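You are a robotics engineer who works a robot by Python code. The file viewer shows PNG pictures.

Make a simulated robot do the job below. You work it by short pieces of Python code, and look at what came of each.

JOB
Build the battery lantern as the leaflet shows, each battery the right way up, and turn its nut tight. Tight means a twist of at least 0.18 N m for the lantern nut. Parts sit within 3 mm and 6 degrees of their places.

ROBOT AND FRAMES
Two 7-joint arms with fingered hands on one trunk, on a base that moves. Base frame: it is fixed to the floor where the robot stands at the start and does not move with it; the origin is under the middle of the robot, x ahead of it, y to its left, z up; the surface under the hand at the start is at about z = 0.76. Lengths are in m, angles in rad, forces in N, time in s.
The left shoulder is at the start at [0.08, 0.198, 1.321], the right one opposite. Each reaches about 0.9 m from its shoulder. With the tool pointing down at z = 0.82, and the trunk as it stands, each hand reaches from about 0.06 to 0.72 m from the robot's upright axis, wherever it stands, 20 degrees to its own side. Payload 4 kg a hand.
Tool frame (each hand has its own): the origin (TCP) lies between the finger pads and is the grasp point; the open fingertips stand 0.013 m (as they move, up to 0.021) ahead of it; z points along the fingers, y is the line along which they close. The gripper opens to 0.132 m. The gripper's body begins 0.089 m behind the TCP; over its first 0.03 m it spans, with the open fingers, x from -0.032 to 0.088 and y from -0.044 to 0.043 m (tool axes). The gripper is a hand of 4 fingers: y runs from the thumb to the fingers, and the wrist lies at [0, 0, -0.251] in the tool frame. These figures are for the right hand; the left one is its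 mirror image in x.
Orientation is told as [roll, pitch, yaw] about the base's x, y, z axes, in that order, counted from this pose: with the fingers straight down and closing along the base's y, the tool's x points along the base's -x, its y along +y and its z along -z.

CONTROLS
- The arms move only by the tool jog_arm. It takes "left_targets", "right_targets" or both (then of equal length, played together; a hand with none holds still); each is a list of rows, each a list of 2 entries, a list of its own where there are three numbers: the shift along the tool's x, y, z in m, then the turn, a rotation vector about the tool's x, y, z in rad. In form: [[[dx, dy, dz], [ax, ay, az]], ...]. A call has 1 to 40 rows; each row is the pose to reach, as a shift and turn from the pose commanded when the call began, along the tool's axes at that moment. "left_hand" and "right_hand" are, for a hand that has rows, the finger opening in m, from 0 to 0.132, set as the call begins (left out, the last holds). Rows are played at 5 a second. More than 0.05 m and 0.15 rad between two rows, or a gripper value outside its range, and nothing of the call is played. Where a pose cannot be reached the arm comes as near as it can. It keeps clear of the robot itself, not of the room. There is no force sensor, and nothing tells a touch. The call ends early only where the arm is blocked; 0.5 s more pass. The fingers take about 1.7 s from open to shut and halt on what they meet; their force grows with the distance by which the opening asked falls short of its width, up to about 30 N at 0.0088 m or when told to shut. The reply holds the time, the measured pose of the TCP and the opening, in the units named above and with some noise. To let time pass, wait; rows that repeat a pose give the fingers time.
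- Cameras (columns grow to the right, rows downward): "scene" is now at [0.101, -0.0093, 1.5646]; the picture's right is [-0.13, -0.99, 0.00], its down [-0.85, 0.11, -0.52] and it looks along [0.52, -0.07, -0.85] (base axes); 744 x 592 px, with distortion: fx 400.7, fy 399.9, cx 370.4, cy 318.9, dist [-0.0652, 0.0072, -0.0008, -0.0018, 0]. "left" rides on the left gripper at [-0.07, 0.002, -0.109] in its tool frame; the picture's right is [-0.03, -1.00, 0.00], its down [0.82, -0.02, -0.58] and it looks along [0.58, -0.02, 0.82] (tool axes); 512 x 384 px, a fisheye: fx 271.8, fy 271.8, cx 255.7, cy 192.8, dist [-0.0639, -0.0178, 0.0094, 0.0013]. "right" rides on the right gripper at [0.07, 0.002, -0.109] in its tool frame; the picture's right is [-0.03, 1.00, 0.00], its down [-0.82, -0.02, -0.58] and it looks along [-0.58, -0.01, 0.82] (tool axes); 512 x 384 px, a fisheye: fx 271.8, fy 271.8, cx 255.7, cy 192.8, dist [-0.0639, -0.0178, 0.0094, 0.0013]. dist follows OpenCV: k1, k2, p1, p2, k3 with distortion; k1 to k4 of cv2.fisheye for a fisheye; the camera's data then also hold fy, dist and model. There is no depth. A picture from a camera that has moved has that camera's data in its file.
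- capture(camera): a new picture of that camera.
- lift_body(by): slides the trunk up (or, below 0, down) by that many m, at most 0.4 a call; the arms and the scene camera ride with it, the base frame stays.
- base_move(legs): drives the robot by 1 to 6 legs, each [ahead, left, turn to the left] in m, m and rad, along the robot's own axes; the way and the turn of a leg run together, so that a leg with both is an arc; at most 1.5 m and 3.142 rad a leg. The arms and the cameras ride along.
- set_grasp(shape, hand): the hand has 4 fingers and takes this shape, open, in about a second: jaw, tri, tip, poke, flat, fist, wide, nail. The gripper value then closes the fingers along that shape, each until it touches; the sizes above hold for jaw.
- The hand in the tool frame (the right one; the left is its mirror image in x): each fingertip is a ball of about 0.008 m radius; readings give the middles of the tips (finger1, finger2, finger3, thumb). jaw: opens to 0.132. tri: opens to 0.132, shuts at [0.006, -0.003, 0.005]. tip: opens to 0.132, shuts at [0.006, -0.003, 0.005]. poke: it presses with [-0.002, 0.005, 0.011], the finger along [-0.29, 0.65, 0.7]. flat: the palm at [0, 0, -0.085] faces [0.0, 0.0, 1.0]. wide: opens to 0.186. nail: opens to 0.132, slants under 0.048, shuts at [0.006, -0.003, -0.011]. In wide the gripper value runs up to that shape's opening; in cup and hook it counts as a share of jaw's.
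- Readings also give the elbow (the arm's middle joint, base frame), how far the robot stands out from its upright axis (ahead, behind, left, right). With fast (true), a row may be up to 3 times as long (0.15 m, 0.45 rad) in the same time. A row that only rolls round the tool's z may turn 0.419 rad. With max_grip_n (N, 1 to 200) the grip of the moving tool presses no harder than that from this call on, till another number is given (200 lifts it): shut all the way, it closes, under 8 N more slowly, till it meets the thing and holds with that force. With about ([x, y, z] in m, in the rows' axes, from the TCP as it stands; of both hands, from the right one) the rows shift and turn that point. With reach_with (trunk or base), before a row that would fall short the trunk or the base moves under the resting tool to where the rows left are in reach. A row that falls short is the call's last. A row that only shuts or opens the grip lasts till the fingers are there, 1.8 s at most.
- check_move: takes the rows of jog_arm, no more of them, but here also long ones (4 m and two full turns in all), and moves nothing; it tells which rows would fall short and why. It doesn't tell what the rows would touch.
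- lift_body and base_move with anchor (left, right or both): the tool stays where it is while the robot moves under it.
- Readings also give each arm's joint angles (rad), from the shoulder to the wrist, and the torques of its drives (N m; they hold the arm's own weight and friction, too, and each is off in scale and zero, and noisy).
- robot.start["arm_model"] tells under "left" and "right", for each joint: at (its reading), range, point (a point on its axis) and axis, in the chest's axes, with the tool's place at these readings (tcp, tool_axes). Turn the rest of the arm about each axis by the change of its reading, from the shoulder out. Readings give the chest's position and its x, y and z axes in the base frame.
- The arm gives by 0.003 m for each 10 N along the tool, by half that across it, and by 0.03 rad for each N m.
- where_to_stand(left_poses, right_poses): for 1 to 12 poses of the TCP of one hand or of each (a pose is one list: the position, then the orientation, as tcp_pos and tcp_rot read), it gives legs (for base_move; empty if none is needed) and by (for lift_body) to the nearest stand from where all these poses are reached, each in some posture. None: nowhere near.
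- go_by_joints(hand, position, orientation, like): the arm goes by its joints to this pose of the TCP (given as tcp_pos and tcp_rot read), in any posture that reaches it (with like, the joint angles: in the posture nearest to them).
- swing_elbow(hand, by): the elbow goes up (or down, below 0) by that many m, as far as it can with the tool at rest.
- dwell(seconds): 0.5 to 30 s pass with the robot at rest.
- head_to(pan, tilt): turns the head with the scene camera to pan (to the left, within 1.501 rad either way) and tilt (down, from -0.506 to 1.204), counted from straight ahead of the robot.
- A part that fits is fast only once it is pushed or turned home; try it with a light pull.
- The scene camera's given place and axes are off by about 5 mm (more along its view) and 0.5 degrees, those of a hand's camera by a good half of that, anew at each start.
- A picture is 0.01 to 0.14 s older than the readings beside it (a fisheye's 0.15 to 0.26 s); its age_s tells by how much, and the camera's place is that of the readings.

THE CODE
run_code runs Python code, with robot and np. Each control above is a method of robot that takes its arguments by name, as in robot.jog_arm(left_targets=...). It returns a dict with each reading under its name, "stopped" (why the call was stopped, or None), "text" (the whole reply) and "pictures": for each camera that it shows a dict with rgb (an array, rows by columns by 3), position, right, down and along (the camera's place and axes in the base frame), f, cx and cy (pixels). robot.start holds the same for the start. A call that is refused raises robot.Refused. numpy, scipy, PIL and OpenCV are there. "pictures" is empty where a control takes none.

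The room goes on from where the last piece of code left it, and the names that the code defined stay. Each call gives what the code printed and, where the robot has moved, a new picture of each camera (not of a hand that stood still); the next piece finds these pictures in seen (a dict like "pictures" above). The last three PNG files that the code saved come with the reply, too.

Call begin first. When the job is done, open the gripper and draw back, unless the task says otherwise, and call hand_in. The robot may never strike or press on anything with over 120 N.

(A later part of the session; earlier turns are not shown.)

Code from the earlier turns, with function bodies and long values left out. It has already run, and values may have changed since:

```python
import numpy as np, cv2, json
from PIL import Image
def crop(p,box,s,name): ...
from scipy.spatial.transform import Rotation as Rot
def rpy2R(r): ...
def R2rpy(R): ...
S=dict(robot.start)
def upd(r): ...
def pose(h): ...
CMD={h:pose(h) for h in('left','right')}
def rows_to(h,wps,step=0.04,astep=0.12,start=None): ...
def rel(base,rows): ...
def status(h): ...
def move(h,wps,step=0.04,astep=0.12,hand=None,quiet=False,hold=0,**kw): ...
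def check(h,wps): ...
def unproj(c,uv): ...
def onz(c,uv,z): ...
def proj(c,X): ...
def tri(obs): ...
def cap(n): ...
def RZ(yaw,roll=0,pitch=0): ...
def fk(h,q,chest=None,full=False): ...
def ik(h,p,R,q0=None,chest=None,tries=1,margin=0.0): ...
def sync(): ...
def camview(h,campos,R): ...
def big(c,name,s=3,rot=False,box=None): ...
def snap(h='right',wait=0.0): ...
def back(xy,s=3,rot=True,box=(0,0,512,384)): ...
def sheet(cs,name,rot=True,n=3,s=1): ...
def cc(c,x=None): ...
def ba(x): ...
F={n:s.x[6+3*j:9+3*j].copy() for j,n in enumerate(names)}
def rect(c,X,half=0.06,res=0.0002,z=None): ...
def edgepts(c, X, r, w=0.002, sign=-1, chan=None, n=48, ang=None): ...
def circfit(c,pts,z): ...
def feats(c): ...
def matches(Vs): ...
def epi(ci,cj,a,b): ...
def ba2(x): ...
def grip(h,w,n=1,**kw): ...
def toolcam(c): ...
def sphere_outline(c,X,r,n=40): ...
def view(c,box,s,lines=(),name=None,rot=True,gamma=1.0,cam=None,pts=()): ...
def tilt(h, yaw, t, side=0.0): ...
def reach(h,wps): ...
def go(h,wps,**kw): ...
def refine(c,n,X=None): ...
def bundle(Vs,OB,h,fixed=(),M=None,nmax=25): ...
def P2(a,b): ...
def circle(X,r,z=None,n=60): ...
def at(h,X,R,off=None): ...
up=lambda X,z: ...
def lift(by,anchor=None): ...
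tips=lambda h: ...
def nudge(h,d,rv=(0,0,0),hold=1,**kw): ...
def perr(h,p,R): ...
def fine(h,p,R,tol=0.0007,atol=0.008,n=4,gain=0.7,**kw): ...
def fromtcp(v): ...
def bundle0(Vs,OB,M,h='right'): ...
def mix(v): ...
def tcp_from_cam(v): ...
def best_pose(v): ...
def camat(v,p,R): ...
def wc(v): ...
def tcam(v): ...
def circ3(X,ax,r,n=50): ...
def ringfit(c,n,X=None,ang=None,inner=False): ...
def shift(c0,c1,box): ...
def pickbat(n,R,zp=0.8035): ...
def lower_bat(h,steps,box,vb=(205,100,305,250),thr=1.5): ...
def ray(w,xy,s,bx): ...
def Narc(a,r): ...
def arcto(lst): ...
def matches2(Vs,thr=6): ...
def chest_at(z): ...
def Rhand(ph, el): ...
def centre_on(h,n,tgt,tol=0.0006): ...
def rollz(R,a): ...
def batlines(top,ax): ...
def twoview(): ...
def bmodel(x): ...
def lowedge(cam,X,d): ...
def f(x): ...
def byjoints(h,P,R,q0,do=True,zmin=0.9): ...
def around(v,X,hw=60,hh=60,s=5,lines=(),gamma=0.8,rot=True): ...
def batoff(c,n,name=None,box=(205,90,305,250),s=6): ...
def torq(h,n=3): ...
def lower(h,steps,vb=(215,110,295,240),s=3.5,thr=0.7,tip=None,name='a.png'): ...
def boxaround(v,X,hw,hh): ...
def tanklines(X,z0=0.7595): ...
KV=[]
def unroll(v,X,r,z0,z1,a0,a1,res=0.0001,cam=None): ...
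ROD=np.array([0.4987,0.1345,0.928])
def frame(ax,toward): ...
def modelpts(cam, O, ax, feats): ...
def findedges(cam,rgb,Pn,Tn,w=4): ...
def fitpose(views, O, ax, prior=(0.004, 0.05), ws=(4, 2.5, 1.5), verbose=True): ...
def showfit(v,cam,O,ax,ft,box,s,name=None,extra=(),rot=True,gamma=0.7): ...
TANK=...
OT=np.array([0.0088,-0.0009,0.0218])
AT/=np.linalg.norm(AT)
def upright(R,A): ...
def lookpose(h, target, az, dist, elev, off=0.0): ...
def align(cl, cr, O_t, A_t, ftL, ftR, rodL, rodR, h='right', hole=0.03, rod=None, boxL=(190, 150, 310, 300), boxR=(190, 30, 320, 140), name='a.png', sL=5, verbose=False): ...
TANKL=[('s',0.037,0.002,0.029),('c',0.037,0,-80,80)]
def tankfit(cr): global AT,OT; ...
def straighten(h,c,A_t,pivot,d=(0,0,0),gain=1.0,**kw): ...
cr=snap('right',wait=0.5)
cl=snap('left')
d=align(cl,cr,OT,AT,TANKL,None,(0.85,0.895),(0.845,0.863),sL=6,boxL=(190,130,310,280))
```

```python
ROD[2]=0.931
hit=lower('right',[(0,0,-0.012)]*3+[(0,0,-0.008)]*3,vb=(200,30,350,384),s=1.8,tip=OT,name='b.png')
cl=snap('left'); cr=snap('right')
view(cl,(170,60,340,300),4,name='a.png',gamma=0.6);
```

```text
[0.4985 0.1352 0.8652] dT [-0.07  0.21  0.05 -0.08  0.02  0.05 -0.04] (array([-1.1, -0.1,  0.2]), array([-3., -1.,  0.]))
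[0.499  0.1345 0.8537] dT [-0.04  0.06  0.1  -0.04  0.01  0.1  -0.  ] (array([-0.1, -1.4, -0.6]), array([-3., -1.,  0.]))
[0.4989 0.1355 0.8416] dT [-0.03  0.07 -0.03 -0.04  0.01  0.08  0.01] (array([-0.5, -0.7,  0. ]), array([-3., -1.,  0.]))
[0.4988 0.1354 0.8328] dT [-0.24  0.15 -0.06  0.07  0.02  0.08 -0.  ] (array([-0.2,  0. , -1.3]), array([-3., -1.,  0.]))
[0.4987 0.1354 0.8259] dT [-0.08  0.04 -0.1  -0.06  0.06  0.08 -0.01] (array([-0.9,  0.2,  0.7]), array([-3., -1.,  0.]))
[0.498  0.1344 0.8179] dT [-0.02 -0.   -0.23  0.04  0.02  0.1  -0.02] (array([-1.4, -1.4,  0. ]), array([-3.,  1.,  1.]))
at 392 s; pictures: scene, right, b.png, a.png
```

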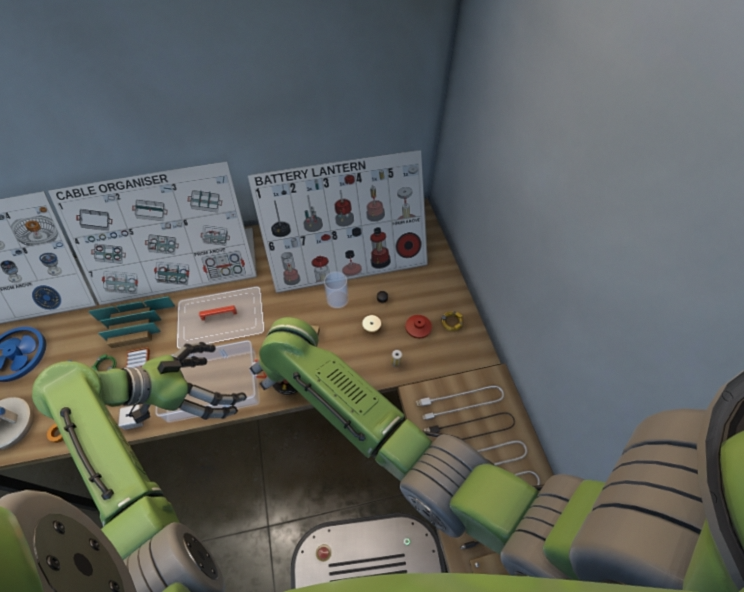

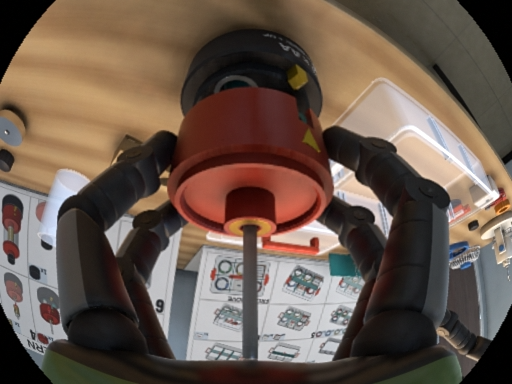

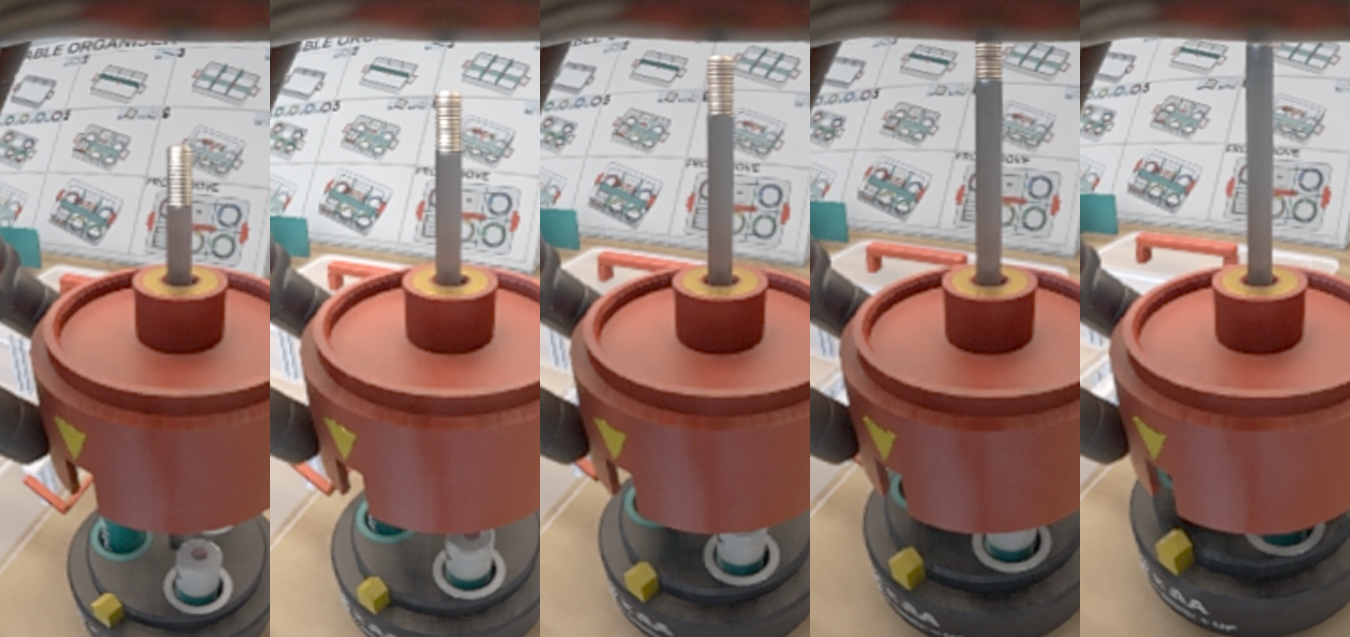

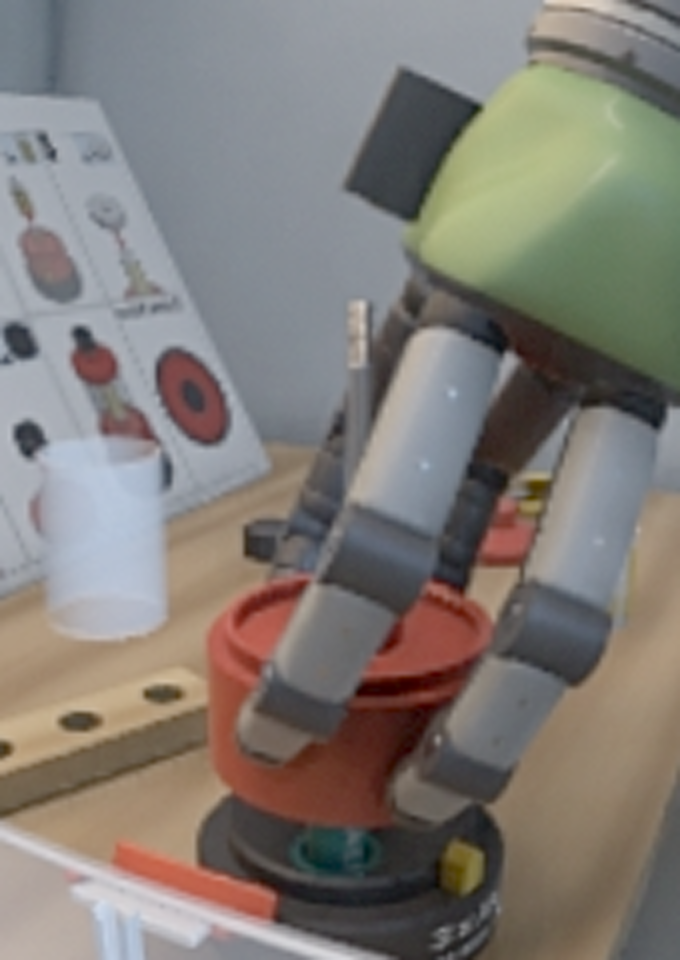

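```python
def notchview(cr,name='a.png'):
    tankfit(cr); pb,Rb=best_pose(cr); O=pb+Rb@OT; print('O',O.round(4))
    Image.fromarray(np.hstack([unroll(cr,O,r,0.782,O[2]+0.03,150,195,0.00007) for r in(0.037,0.0395)])).save(name); return O
O=notchview(cr)
Image.fromarray(unroll(cr,O,0.04,0.758,0.792,130,230,0.00007)).save('b.png')
```

```text
in hand [ 0.0084 -0.0012  0.0219] [-0.401 -0.004 -0.916]
O [0.4979 0.1344 0.8181]
at 392 s; pictures: a.png, b.png
```

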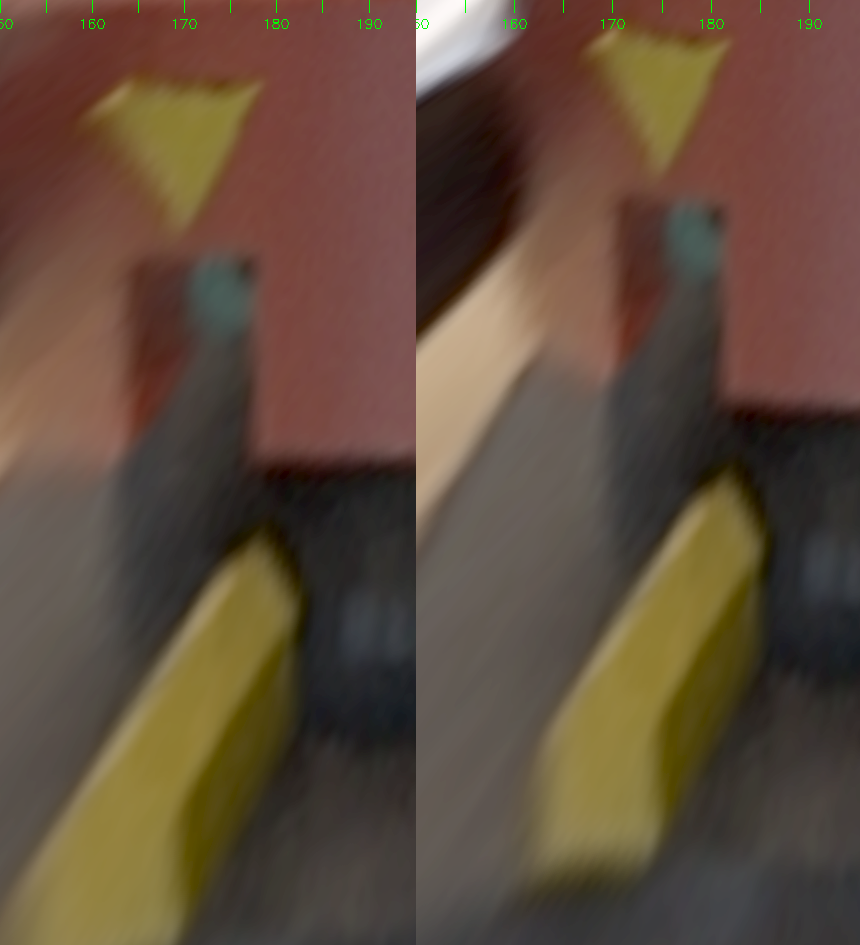

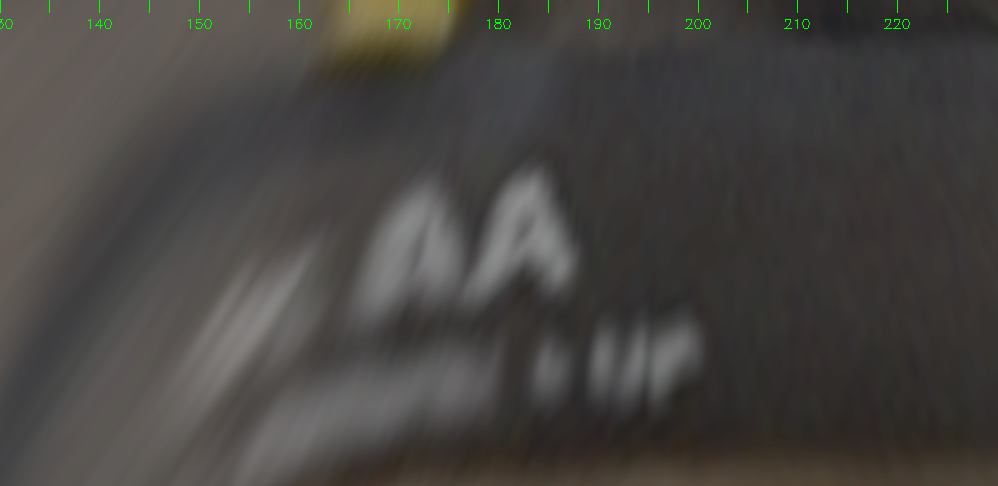

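```python
def turn(h,ang,pivot,d=(0,0,0),**kw):
    p,R=CMD[h]; n=max(1,int(np.ceil(abs(ang)/0.1))); wps=[]
    for i in range(1,n+1):
        Q=Rot.from_rotvec([0,0,ang*i/n]).as_matrix(); wps.append((p+R@pivot-Q@R@pivot+np.array(d)*i/n,Q@R))
    return move(h,wps,quiet=True,hold=1,**kw)
turn('right',np.radians(-0.7),OT)
hit=lower('right',[(0,0,-0.006),(0,0,-0.005)]+[(0,0,-0.003)]*4+[(0,0,-0.002)]*4,vb=(265,50,350,170),s=3.5,tip=OT,name='b.png')
cl=snap('left'); cr=snap('right')
view(cl,(170,40,340,280),4,name='a.png',gamma=0.6);
```

```text
[0.499  0.135  0.8109] dT [ 0.19  0.38 -0.01  0.02 -0.06  0.06  0.  ] (array([-0.4, -0.8, -1. ]), array([-5.,  1.,  3.]))
[0.4985 0.1355 0.8066] dT [ 0.11  0.25 -0.02 -0.15  0.   -0.01  0.01] (array([-0.6, -0.6, -0.3]), array([-5.,  1.,  3.]))
[0.498  0.1356 0.8036] dT [-0.14  0.18  0.11  0.08  0.02  0.02 -0.02] (array([-0.9, -0.3, -0.5]), array([-5.,  1.,  3.]))
[0.4986 0.1346 0.8006] dT [ 0.08  0.48 -0.05  0.14 -0.06  0.05 -0.01] (array([-0.8, -1.9, -0.4]), array([-5.,  1.,  3.]))
[0.4989 0.1365 0.7972] dT [ 0.18  0.53  0.04 -0.1  -0.04  0.06  0.02] (array([-0.5,  0.7,  0.4]), array([-5.,  1.,  3.]))
[0.4978 0.1353 0.7946] dT [ 0.09  0.38  0.08  0.02 -0.01  0.07  0.01] (array([-1.6,  0.1, -0.1]), array([-5.,  1.,  3.]))
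[0.4991 0.1352 0.7928] dT [ 0.14  0.56  0.06  0.1  -0.06  0.04 -0.01] (array([-0.1, -0.8, -0.2]), array([-5.,  1.,  3.]))
[0.4987 0.1362 0.7903] dT [ 0.14  0.39 -0.11 -0.01 -0.06  0.06  0.  ] (array([-1.5,  0.3, -0.5]), array([-5.,  1.,  3.]))
[0.4985 0.1355 0.7896] dT [-0.27 -1.62 -1.48 -0.96  0.18 -0.22  0.  ] (array([-0.6, -0.2,  1.5]), array([-4.,  3.,  3.]))
CONTACT
at 407 s; pictures: scene, right, b.png, a.png
```

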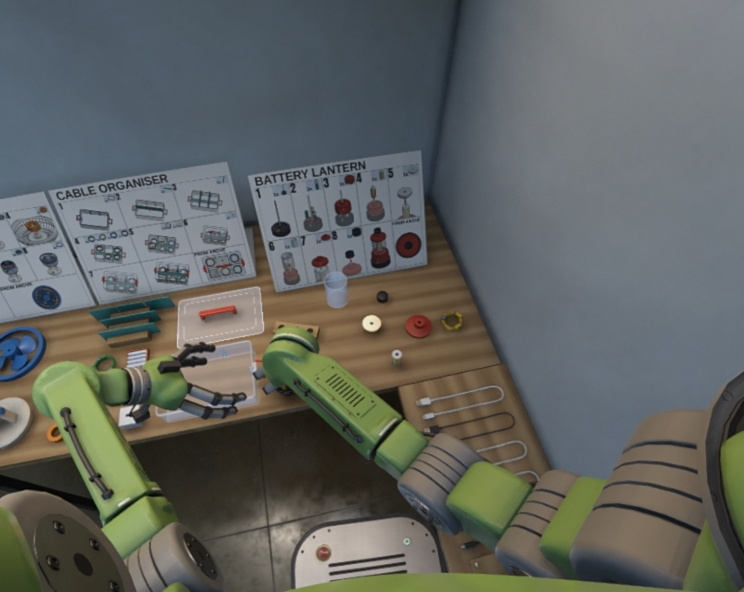

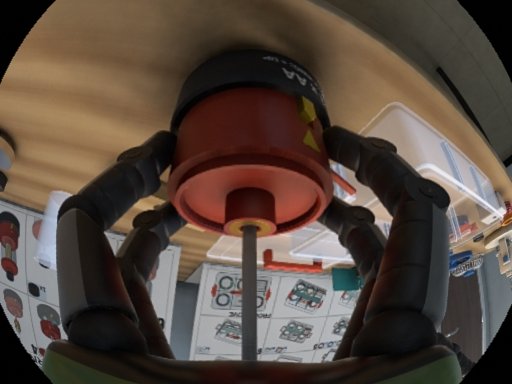

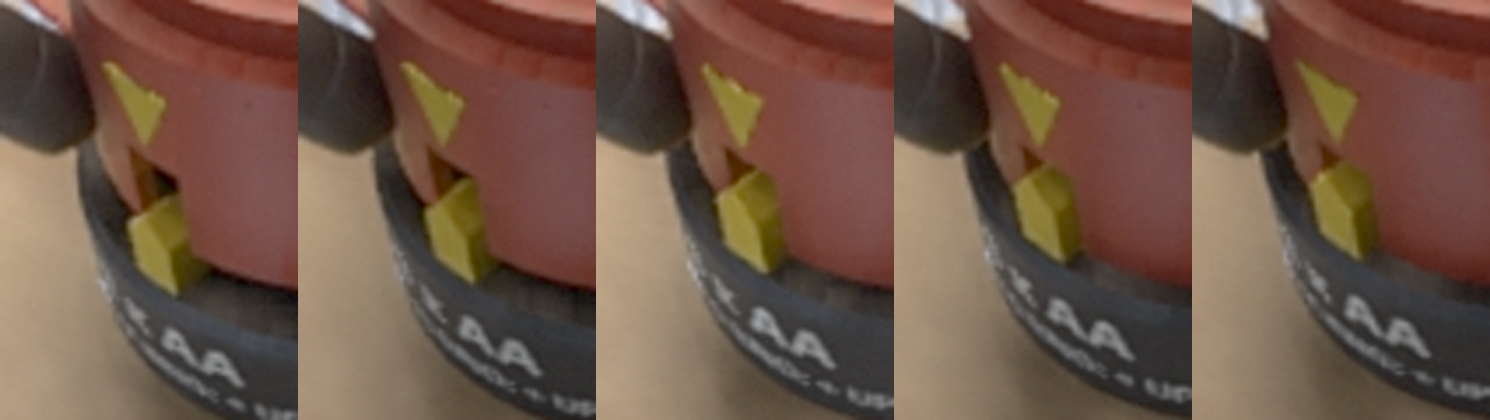

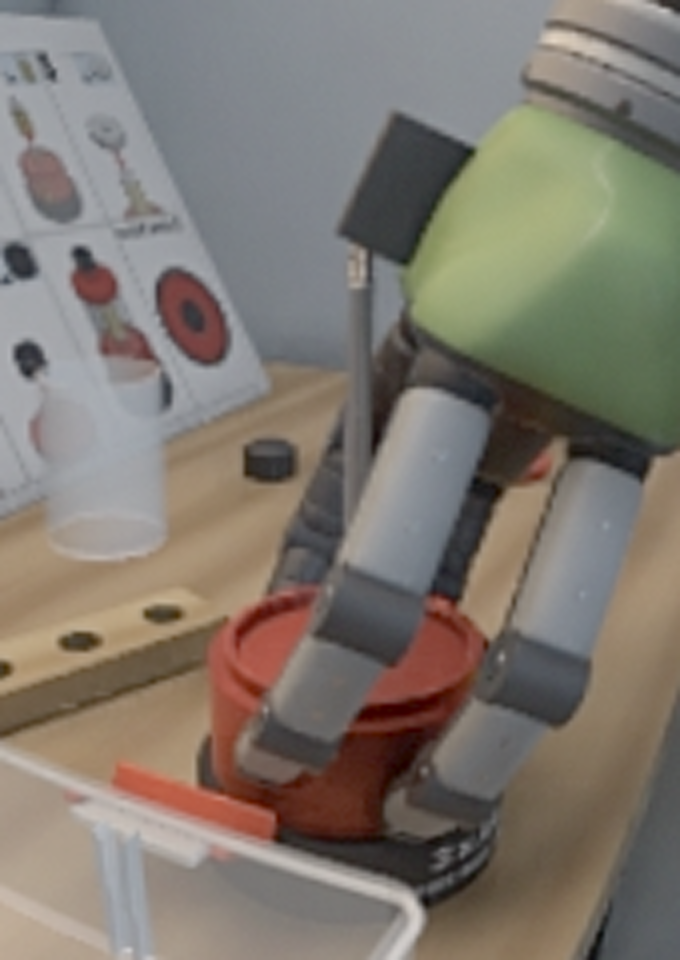

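```python
nudge('right',[0,0,0.001])
nudge('right',[0.002,-0.038,0],step=0.003)
print(S['right_joint torques'],perr('right',*CMD['right']))
cr=snap('right',wait=0.5); cl=snap('left'); tankfit(cr); pb,Rb=best_pose(cr); print(pb+Rb@OT,Rb@AT)
grip('right',0.088,3)
cr2=snap('right',wait=0.5)
Image.fromarray(np.hstack([view(c,(160,40,350,260),4,gamma=0.6) for c in(cr,cr2)])).save('a.png')
```

```text
[1.56, 9.92, 8.15, 4.21, -0.89, -0.42, 0.01] (array([0.1, 0.8, 0.3]), array([-4.,  2.,  1.]))
in hand [ 0.0082 -0.0008  0.022 ] [-0.399 -0.003 -0.917]
[0.50124347 0.09864207 0.78990557] [-0.01195673 -0.00122861  0.99992776]
grip right 0.088 -> 0.0858 [[0.0173, 0.0517, 0.0042], [-0.0185, 0.0528, 0.005], [-0.0179, -0.0515, 0.0061], [0.0186, -0.0509, 0.0048]] None
at 414 s; pictures: scene, right, a.png
```

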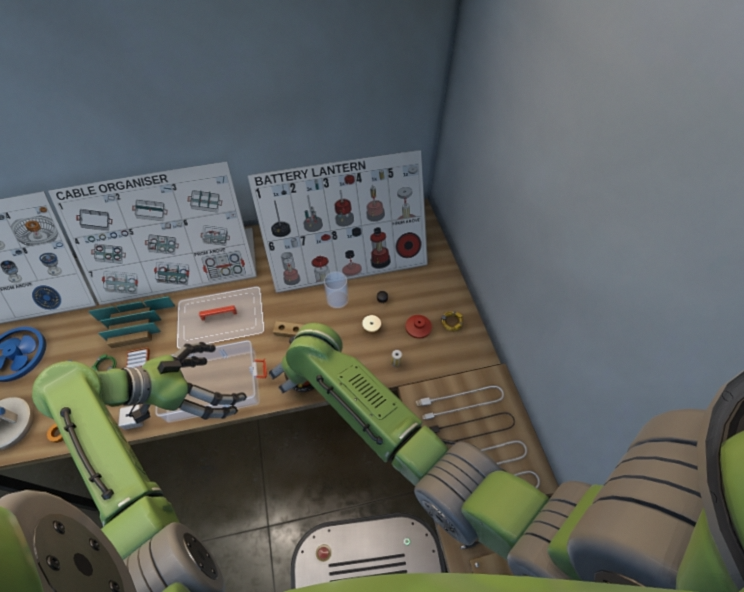

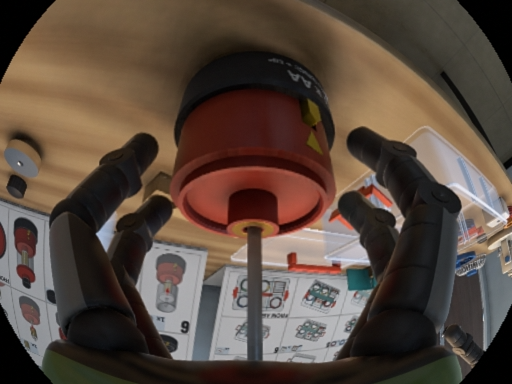

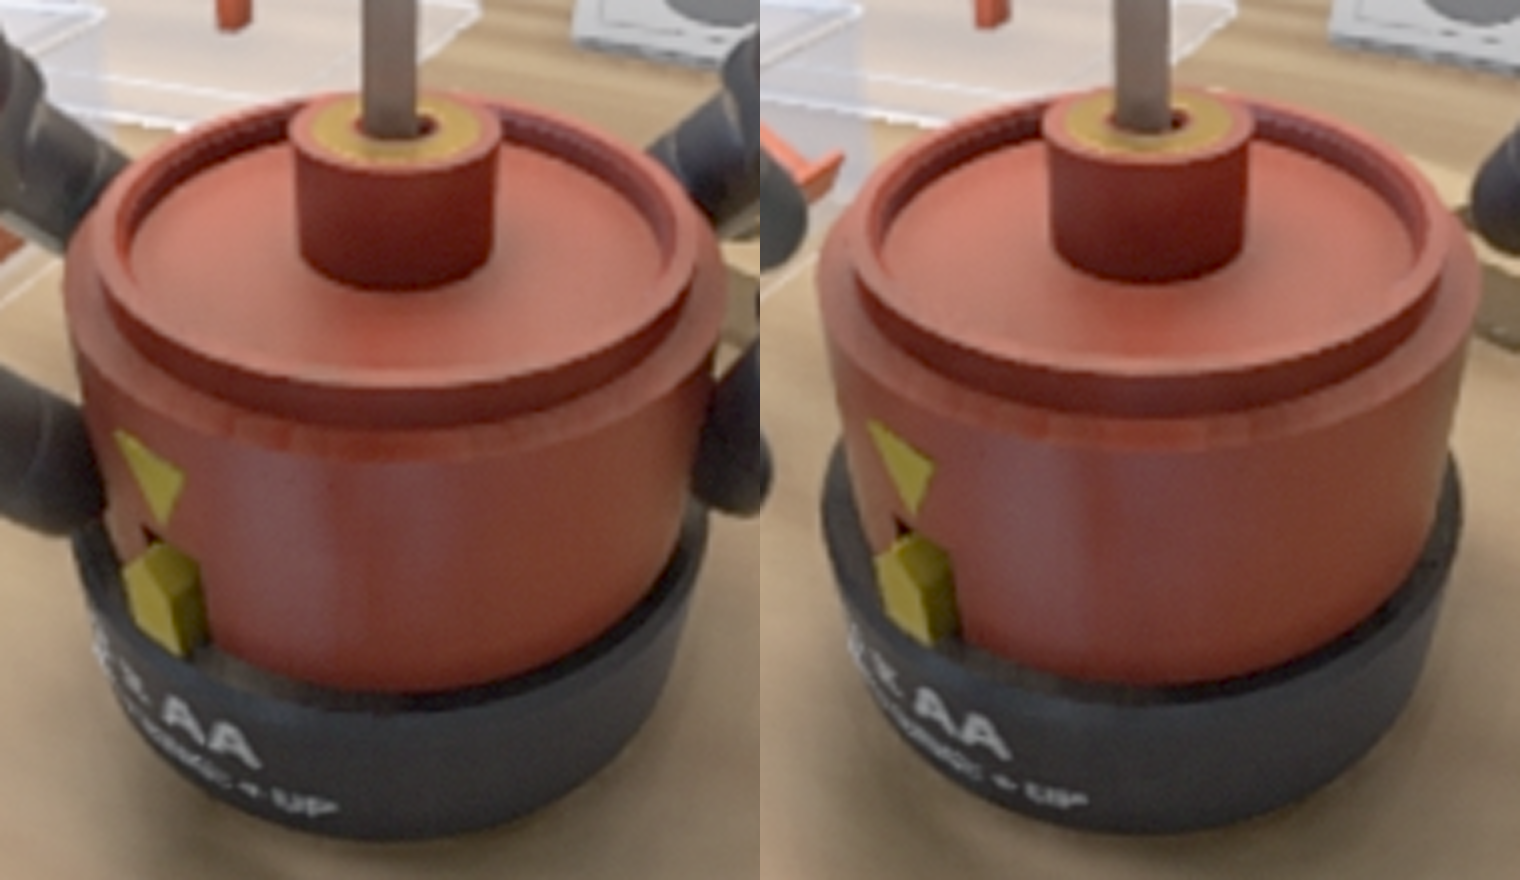

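```python
p,R=CMD['right']
go('right',[(p-R[:,2]*0.05-R[:,0]*(-0.015),R),(p-R[:,2]*0.09+R[:,0]*0.03+[0,-0.02,0],R)],step=0.015)
cr=snap('right',wait=0.5); cl=snap('left')
Ow,Aw=fitpose([(wc(cr),cr['rgb'],TANK[2:4]+TANK[6:]),(wc(cl),cl['rgb'],[('s',0.003,0.07,0.13),('s',0.011,0.034,0.043),('s',0.037,0.008,0.028)])],[0.5012,0.0986,0.79],[0,0,1],prior=(0.003,0.003)); print(Ow,Aw)
ROD=np.array([Ow[0],Ow[1],0.931])
RLd=RZ(0.3)
NEAR=np.array([0.018,0,0.0055])
go('right',[at('right',up(F['led'],0.87)+[-0.03,0,0],tilt('right',0.3,0.2),NEAR)],hand=0.04)
c=snap(wait=0.5); print(refine(wc(c),'led'))
Xl=refine(wc(c),'led')[0]
Image.fromarray(unroll(c,Xl,0.011,0.758,0.807,90,290,0.00007)).save('a.png')
Image.fromarray(around(KV[0],up(Xl,0.785),35,40,10)).save('b.png')
```

```text
right pos [0.4436 0.0453 0.883 ] rot [-0.009 -0.421  0.544] w 0.0858 q [-0.607, -0.389, 0.745, 1.463, 0.469, -1.67, -1.002] t 416.5
   err mm [-0.3 -0.4 -0.1] ang 0.005
res [(0, 26, 0.07), (1, 24, 0.3), (2, 20, -0.25), (3, 26, 0.07), (4, 23, -0.44)] mad 0.22
res [(0, 17, -0.08), (1, 18, -0.3), (2, 20, -0.25)] mad 0.27
[0.4994875  0.09832796 0.79120048] [-0.00314606 -0.00114684  0.99999439]
right pos [ 0.4941 -0.1154  0.8788] rot [-0.004 -0.2    0.296] w 0.0372 q [-0.183, -0.3, 0.829, 1.29, 0.67, -1.977, -1.031] t 418.5
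   err mm [-0.5 -1.5 -0.2] ang 0.006
(array([ 0.50912143, -0.11813196,  0.80415338]), np.float64(0.011116186460958676), np.float64(0.00011171995036572246), 48)
at 419 s; pictures: scene, right, a.png, b.png
```

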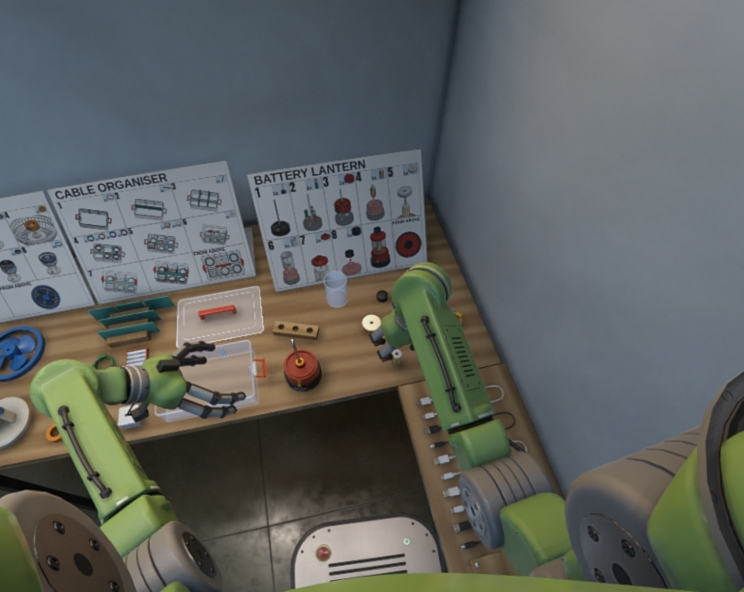

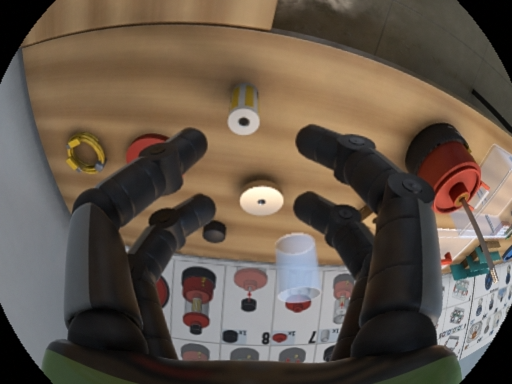

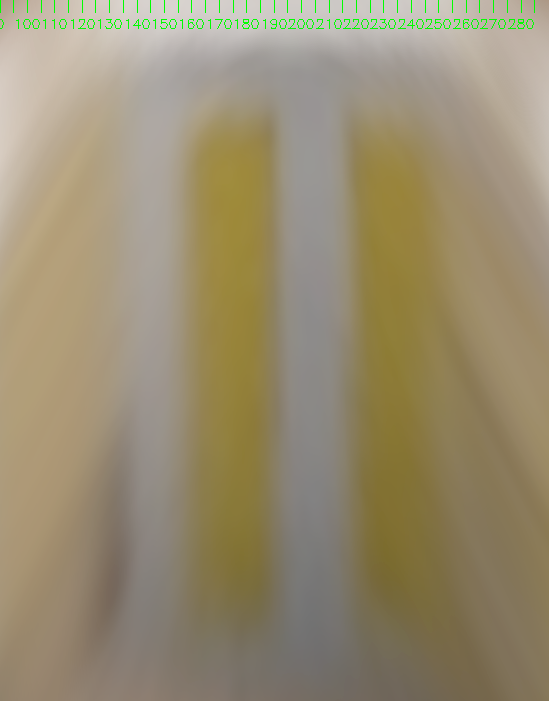

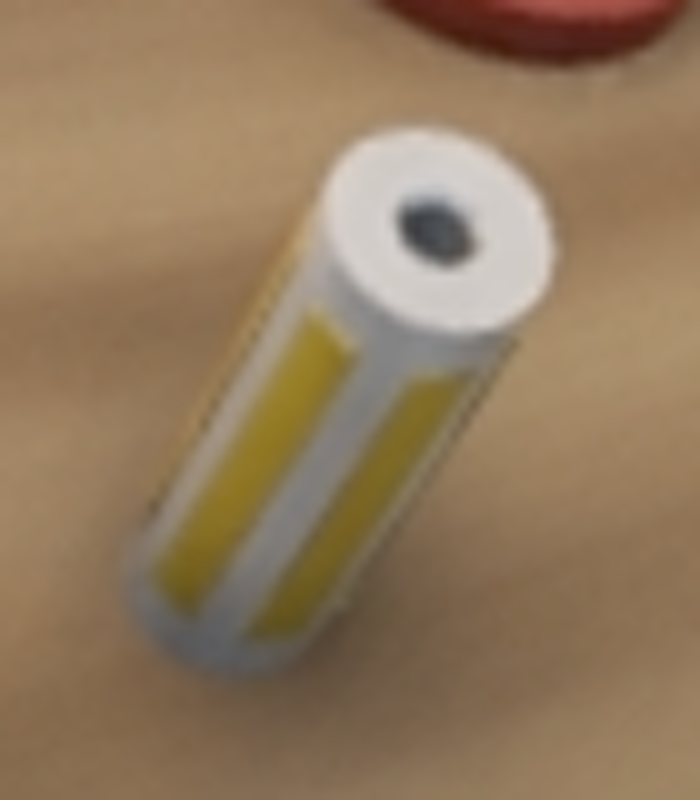

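```python
F['led']=up((F['led']+Xl)/2,0.8042)
Rg=RZ(0.62)
fine('right',*at('right',up(F['led'],0.83),Rg,NEAR),n=1)
fine('right',*at('right',up(F['led'],0.792),Rg,NEAR),n=2,step=0.012)
c0,Xt,dn=centre_on('right','led',NEAR)
HL=0.0447
LED=[('c',0.011,HL,-180,174),('s',0.011,0.004,0.02),('c',0.011,0,-70,70)]
OLd=Xt+dn*HL; ALd=-dn
O_,A_=fitpose([(tcam(c0),c0['rgb'],LED)],OLd,ALd); print(OLd,ALd,O_,A_)
showfit(c0,tcam(c0),OLd,ALd,LED,(180,80,330,220),7,'a.png',extra=[sphere_outline(tcam(c0),np.array(x),0.008) for x in S['right_fingertips']]);
```

```text
right fine err [-0.4  0.4 -0.3] [-2.  5. -0.] q [-0.197, 0.047, 0.656, 0.942, 0.675, -2.026, -1.318] n 0
right fine err [-0.6  0.3 -0.1] [-0.  2. -1.] q [-0.199, 0.103, 0.55, 0.89, 0.597, -1.873, -1.391] n 1
top in tool [ 0.019   0.0006 -0.0065] axis [0.019  0.0006 0.0055] depth 0.012 (np.float64(0.01117211735497757), np.float64(0.00014748932972295965), 48)
top in tool [ 0.0181  0.0002 -0.0076] axis [0.0181 0.0002 0.0055] depth 0.0131 (np.float64(0.011097349667188245), np.float64(8.031422574576556e-05), 48)
res [(0, 59, 0.1), (1, 20, -0.45), (2, 23, 0.09)] mad 0.1
[0.01800432 0.000192   0.03708898] [ 2.61531558e-03  1.60834243e-04 -9.99996567e-01] [0.01843276 0.00039141 0.03674102] [-0.00614224 -0.0042755  -0.999972  ]
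at 424 s; pictures: scene, right, a.png
```

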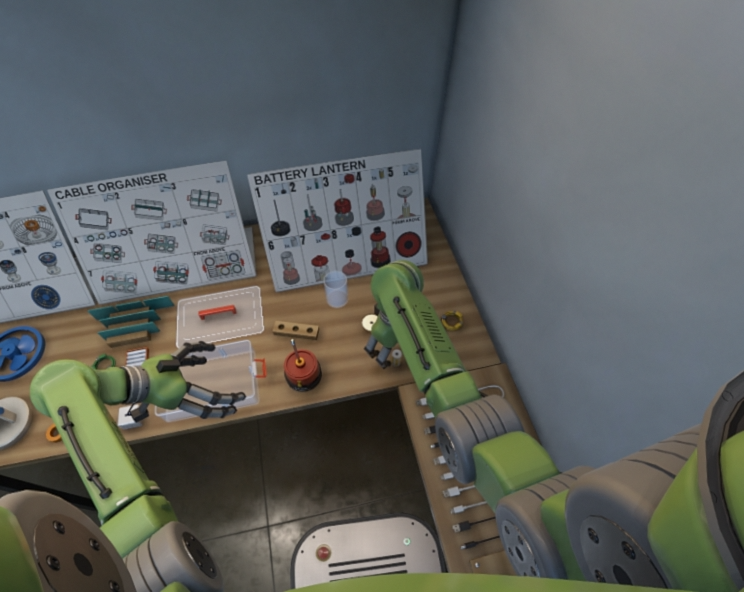

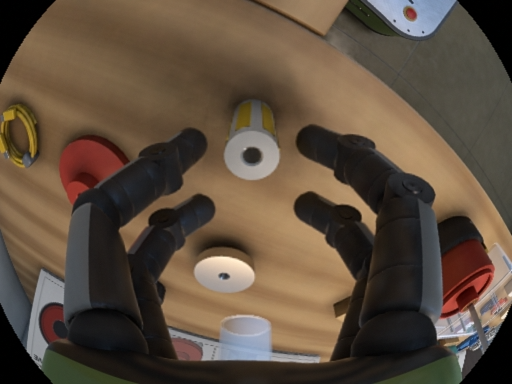

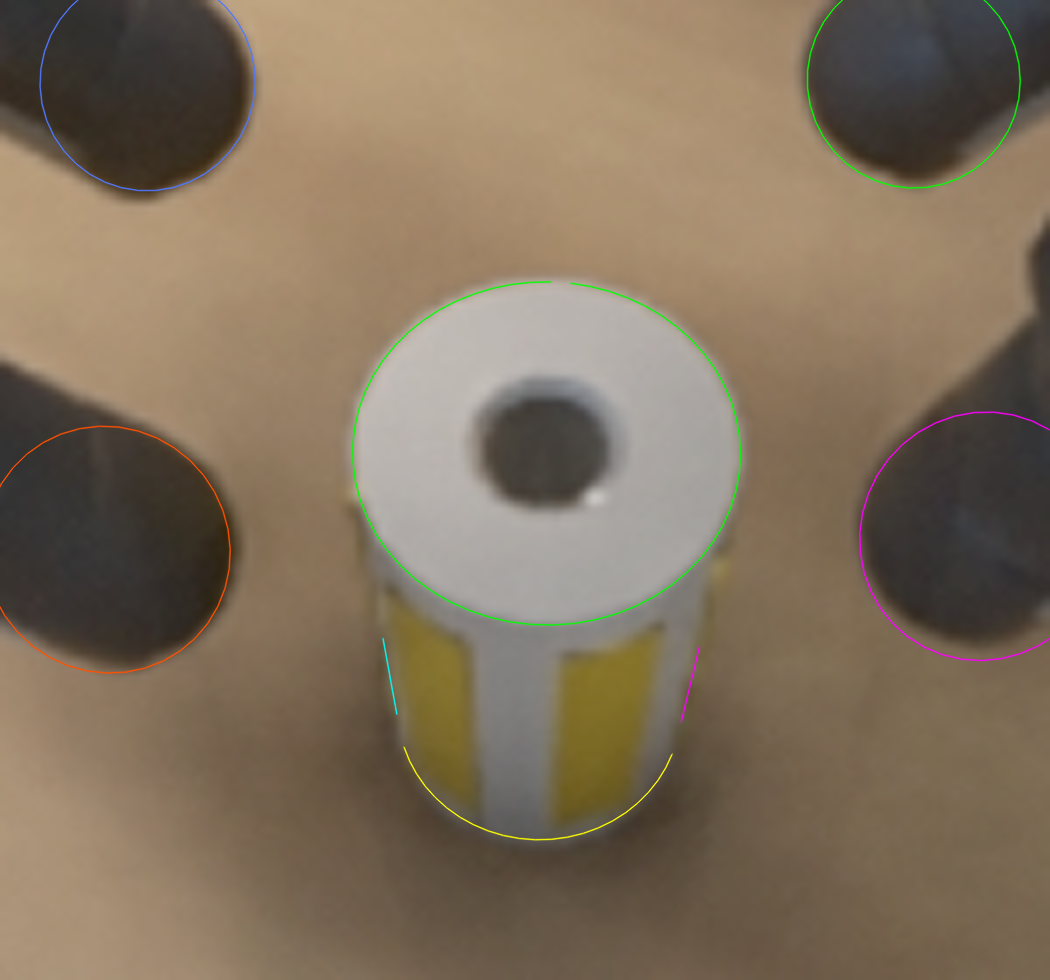

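```python
grip('right',0.027,2); grip('right',0.0,4,max_grip_n=9)
c1=snap(wait=0.5)
nudge('right',[0,0,0.02],step=0.006)
c2=snap(wait=1.0); print(S['right_width'],S['right_fingertips'])
for c in(c1,c2):
    O_,A_=fitpose([(tcam(c),c['rgb'],LED)],OLd,ALd); print(O_.round(4),A_.round(3))
showfit(c2,tcam(c2),O_,A_,LED,(180,80,330,220),6,'a.png');
```

```text
grip right 0.027 -> 0.0261 [[0.0175, 0.0216, 0.005], [-0.018, 0.0226, 0.0055], [-0.019, -0.0225, 0.0047], [0.0193, -0.0208, 0.0047]] None
grip right 0.0 -> 0.0122 [[0.0183, 0.0169, 0.0057], [-0.0181, 0.005, 0.0045], [-0.0182, -0.0064, 0.004], [0.0191, -0.0156, 0.0046]] None
0.0122 [[0.0179, 0.016, 0.0048], [-0.0181, 0.005, 0.0045], [-0.0182, -0.0064, 0.004], [0.0191, -0.0156, 0.0046]]
res [(0, 59, 0.0), (1, 20, -0.15), (2, 23, -0.01)] mad 0.1
[0.0185 0.0002 0.0352] [-0.004 -0.001 -1.   ]
res [(0, 59, 0.01), (1, 15, -0.54), (2, 23, 0.09)] mad 0.17
[ 0.0181 -0.      0.0356] [ 0.003  0.005 -1.   ]
at 429 s; pictures: scene, right, a.png
```

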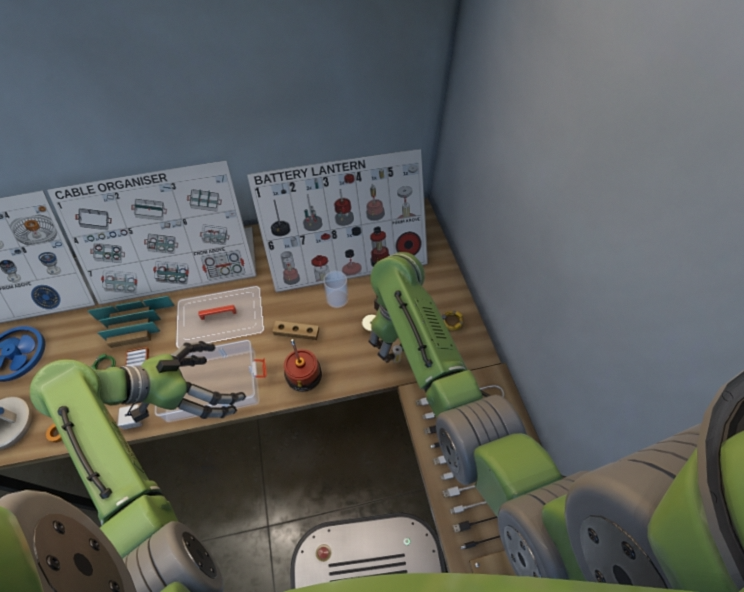

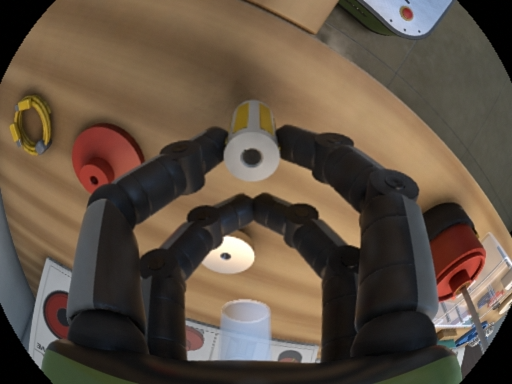

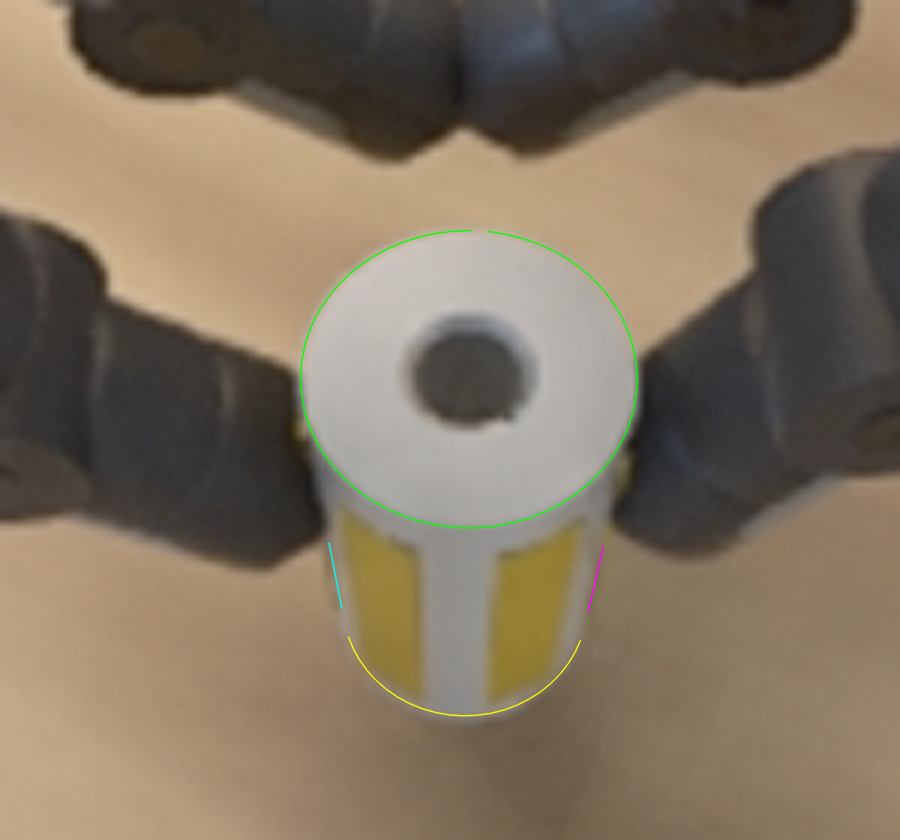

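```python
OP,AP=O_-[0.0003,0,-0.0003],np.array([0.005,0.004,-1.]); AP/=np.linalg.norm(AP)
R5=RZ(0.52)
go('right',[at('right',up(F['led'],0.95),Rg,OP),at('right',up(ROD,0.95),R5,OP)],step=0.03)
fine('right',*at('right',up(ROD,0.943),R5,OP),n=2)
p,R=lookpose('left',ROD,2.1,0.24,0.12,-0.1); go('left',[(p,R)])
cl=snap('left',wait=0.5); cr=snap('right')
LEDL=[('s',0.011,0.002,0.022),('c',0.011,0,-80,80)]
O_,A_=fitpose([(tcam(cr),cr['rgb'],LED)],OP,AP); print(O_.round(4),A_.round(3))
d=align(cl,cr,OP,AP,LEDL,None,(0.86,0.91),(0.84,0.90),hole=0,sL=7,boxL=(210,170,300,300),boxR=(200,30,310,160),verbose=True)
```

```text
right pos [0.5148 0.1089 0.9856] rot [0.    0.004 0.519] w 0.0122 q [-0.613, 0.33, 0.93, 0.564, 0.843, -2.302, -0.635] t 432.6
   err mm [-0.1  1.7 -0.3] ang 0.004
right pos [0.5181 0.1064 0.9766] rot [0.002 0.002 0.519] w 0.0122 q [-0.609, 0.326, 0.909, 0.574, 0.827, -2.276, -0.656] t 434.5
   err mm [ 3.9 -1.6 -2.3] ang 0.003
right fine err [ 3.2 -0.8 -2.3] [ 1.  3. -1.] q [-0.609, 0.326, 0.909, 0.574, 0.827, -2.276, -0.656] n 1
STOPPED stopped in row 2 (left hand): the arm was blocked (arm near the robot's body); the commanded pose is now the measured one
left pos [0.4392 0.2316 0.9241] rot [2.000e-03 7.370e-01 2.097e+00] w 0.1104 q [0.578, -0.726, 1.374, 0.967, 1.401, -2.005, -2.487] t 435.7
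   err mm [0. 0. 0.] ang 0.0
res [(0, 59, -0.05), (1, 17, 0.19), (2, 19, 0.05)] mad 0.14
[0.0183 0.0007 0.0352] [ 0.    -0.013 -1.   ]
res [(0, 20, -0.13)] mad 0.26
res [(0, 20, 0.03), (1, 21, 0.0)] mad 0.07
left rod-part lateral mm 0.33 rod shift 0.09 part shift 0.43 part tilt 0.003 dz -1.8
res [(0, 20, -0.22)] mad 0.33
right rod-part lateral mm -1.26 rod shift -0.81 part shift 0.0 part tilt -0.001 dz 0.0
move by mm [-0.88  0.97] part bottom z 0.9425 axis [-0.005 -0.001  1.   ]
at 436 s; pictures: scene, right, left, a.png
```

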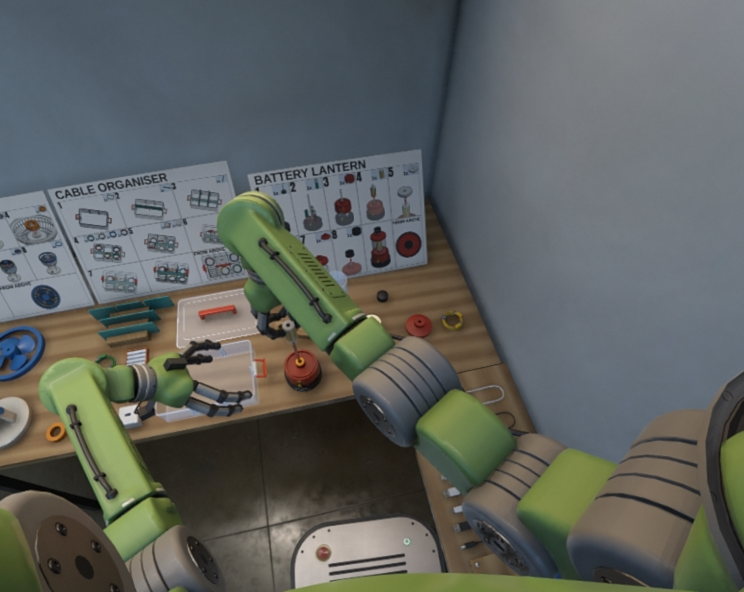

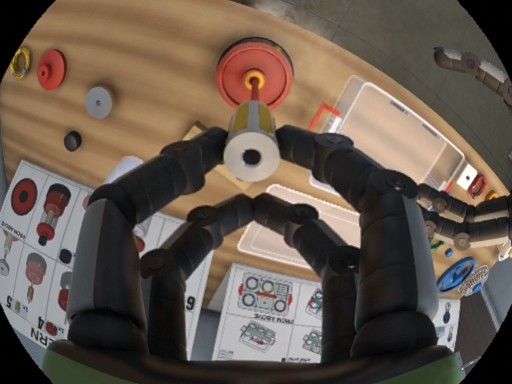

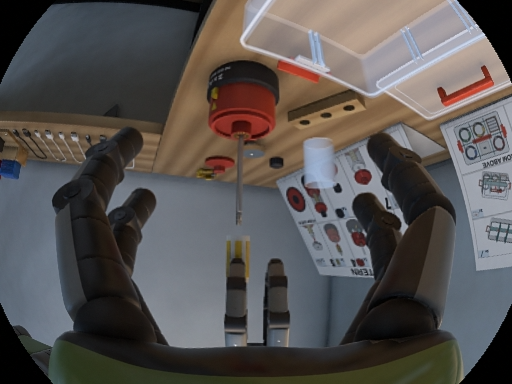

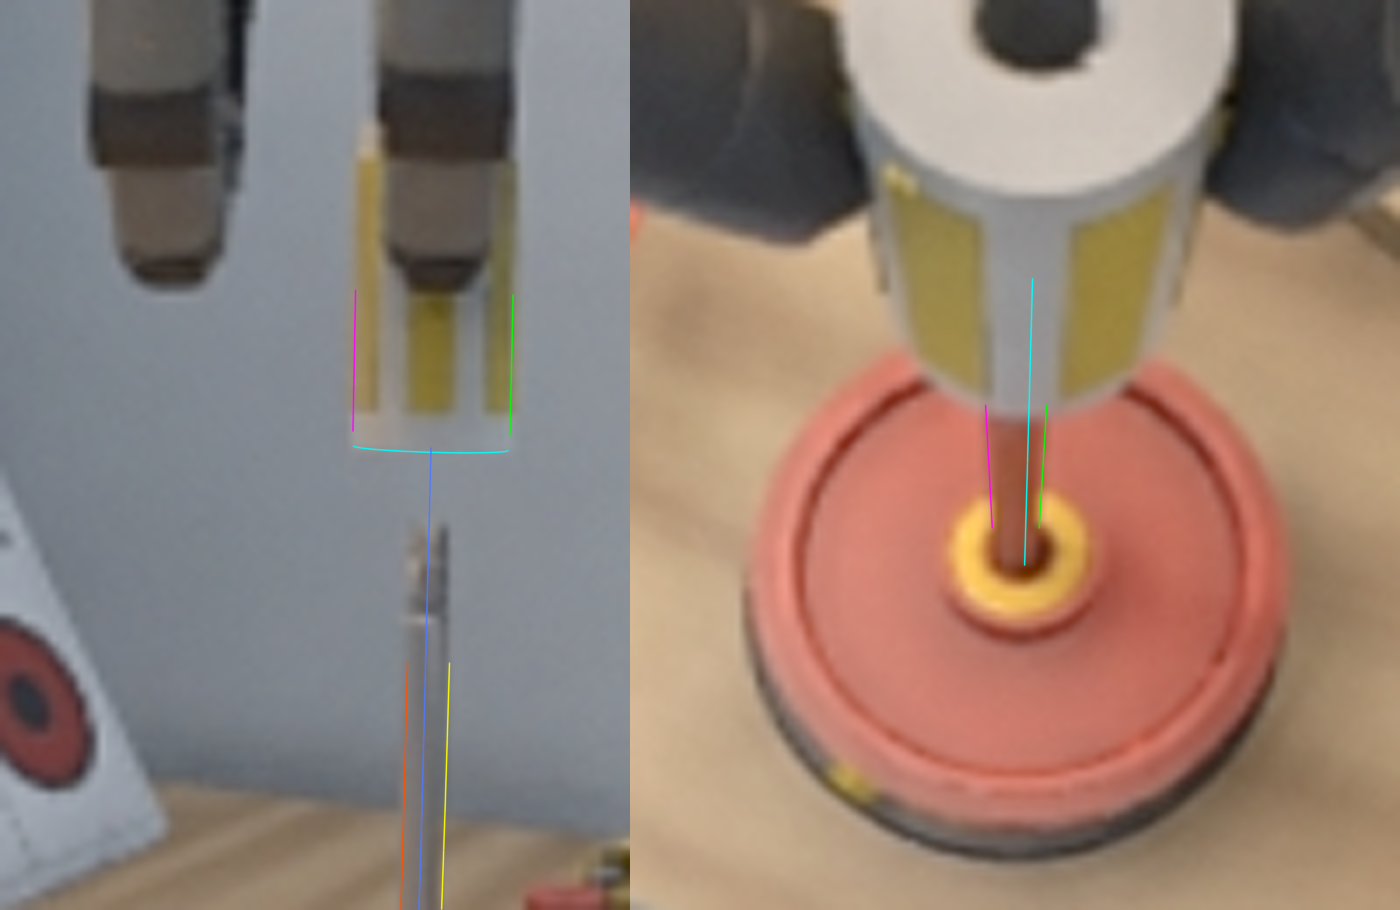

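```python
def partfit(c,ft,O,A,bias=(0,0,0),prior=(0.003,0.03)):
    O_,A_=fitpose([(tcam(c),c['rgb'],ft)],O,A,prior=prior,verbose=False); print('in hand',O_.round(4),A_.round(3)); return O_+np.array(bias),A_
def ledalign():
    global OP,AP
    cr=snap('right',wait=0.5); cl=snap('left'); OP,AP=partfit(cr,LED,OP,AP)
    return align(cl,cr,OP,AP,LEDL,None,(0.86,0.91),(0.84,0.885),hole=0,sL=7,boxL=(200,170,290,300),boxR=(200,30,310,160))
d=ledalign()
nudge('right',[d[0],d[1],-0.007],step=0.003)
d=ledalign()
```

```text
in hand [0.0186 0.0006 0.035 ] [-0.003 -0.01  -1.   ]
left rod-part lateral mm 0.4 rod shift 0.36 part shift -0.12 part tilt -0.01 dz 2.6
right rod-part lateral mm -0.48 rod shift -0.76 part shift 0.0 part tilt 0.012 dz 0.0
move by mm [-0.58  0.25] part bottom z 0.9433 axis [ 0.009 -0.009  1.   ]
in hand [0.0188 0.0003 0.0347] [-0.005 -0.002 -1.   ]
left rod-part lateral mm 0.51 rod shift 0.15 part shift -0.42 part tilt 0.001 dz 2.7
right rod-part lateral mm -0.62 rod shift -0.85 part shift 0.0 part tilt 0.004 dz 0.0
move by mm [-0.74  0.32] part bottom z 0.9361 axis [ 0.006 -0.001  1.   ]
at 438 s; pictures: scene, right, a.png
```

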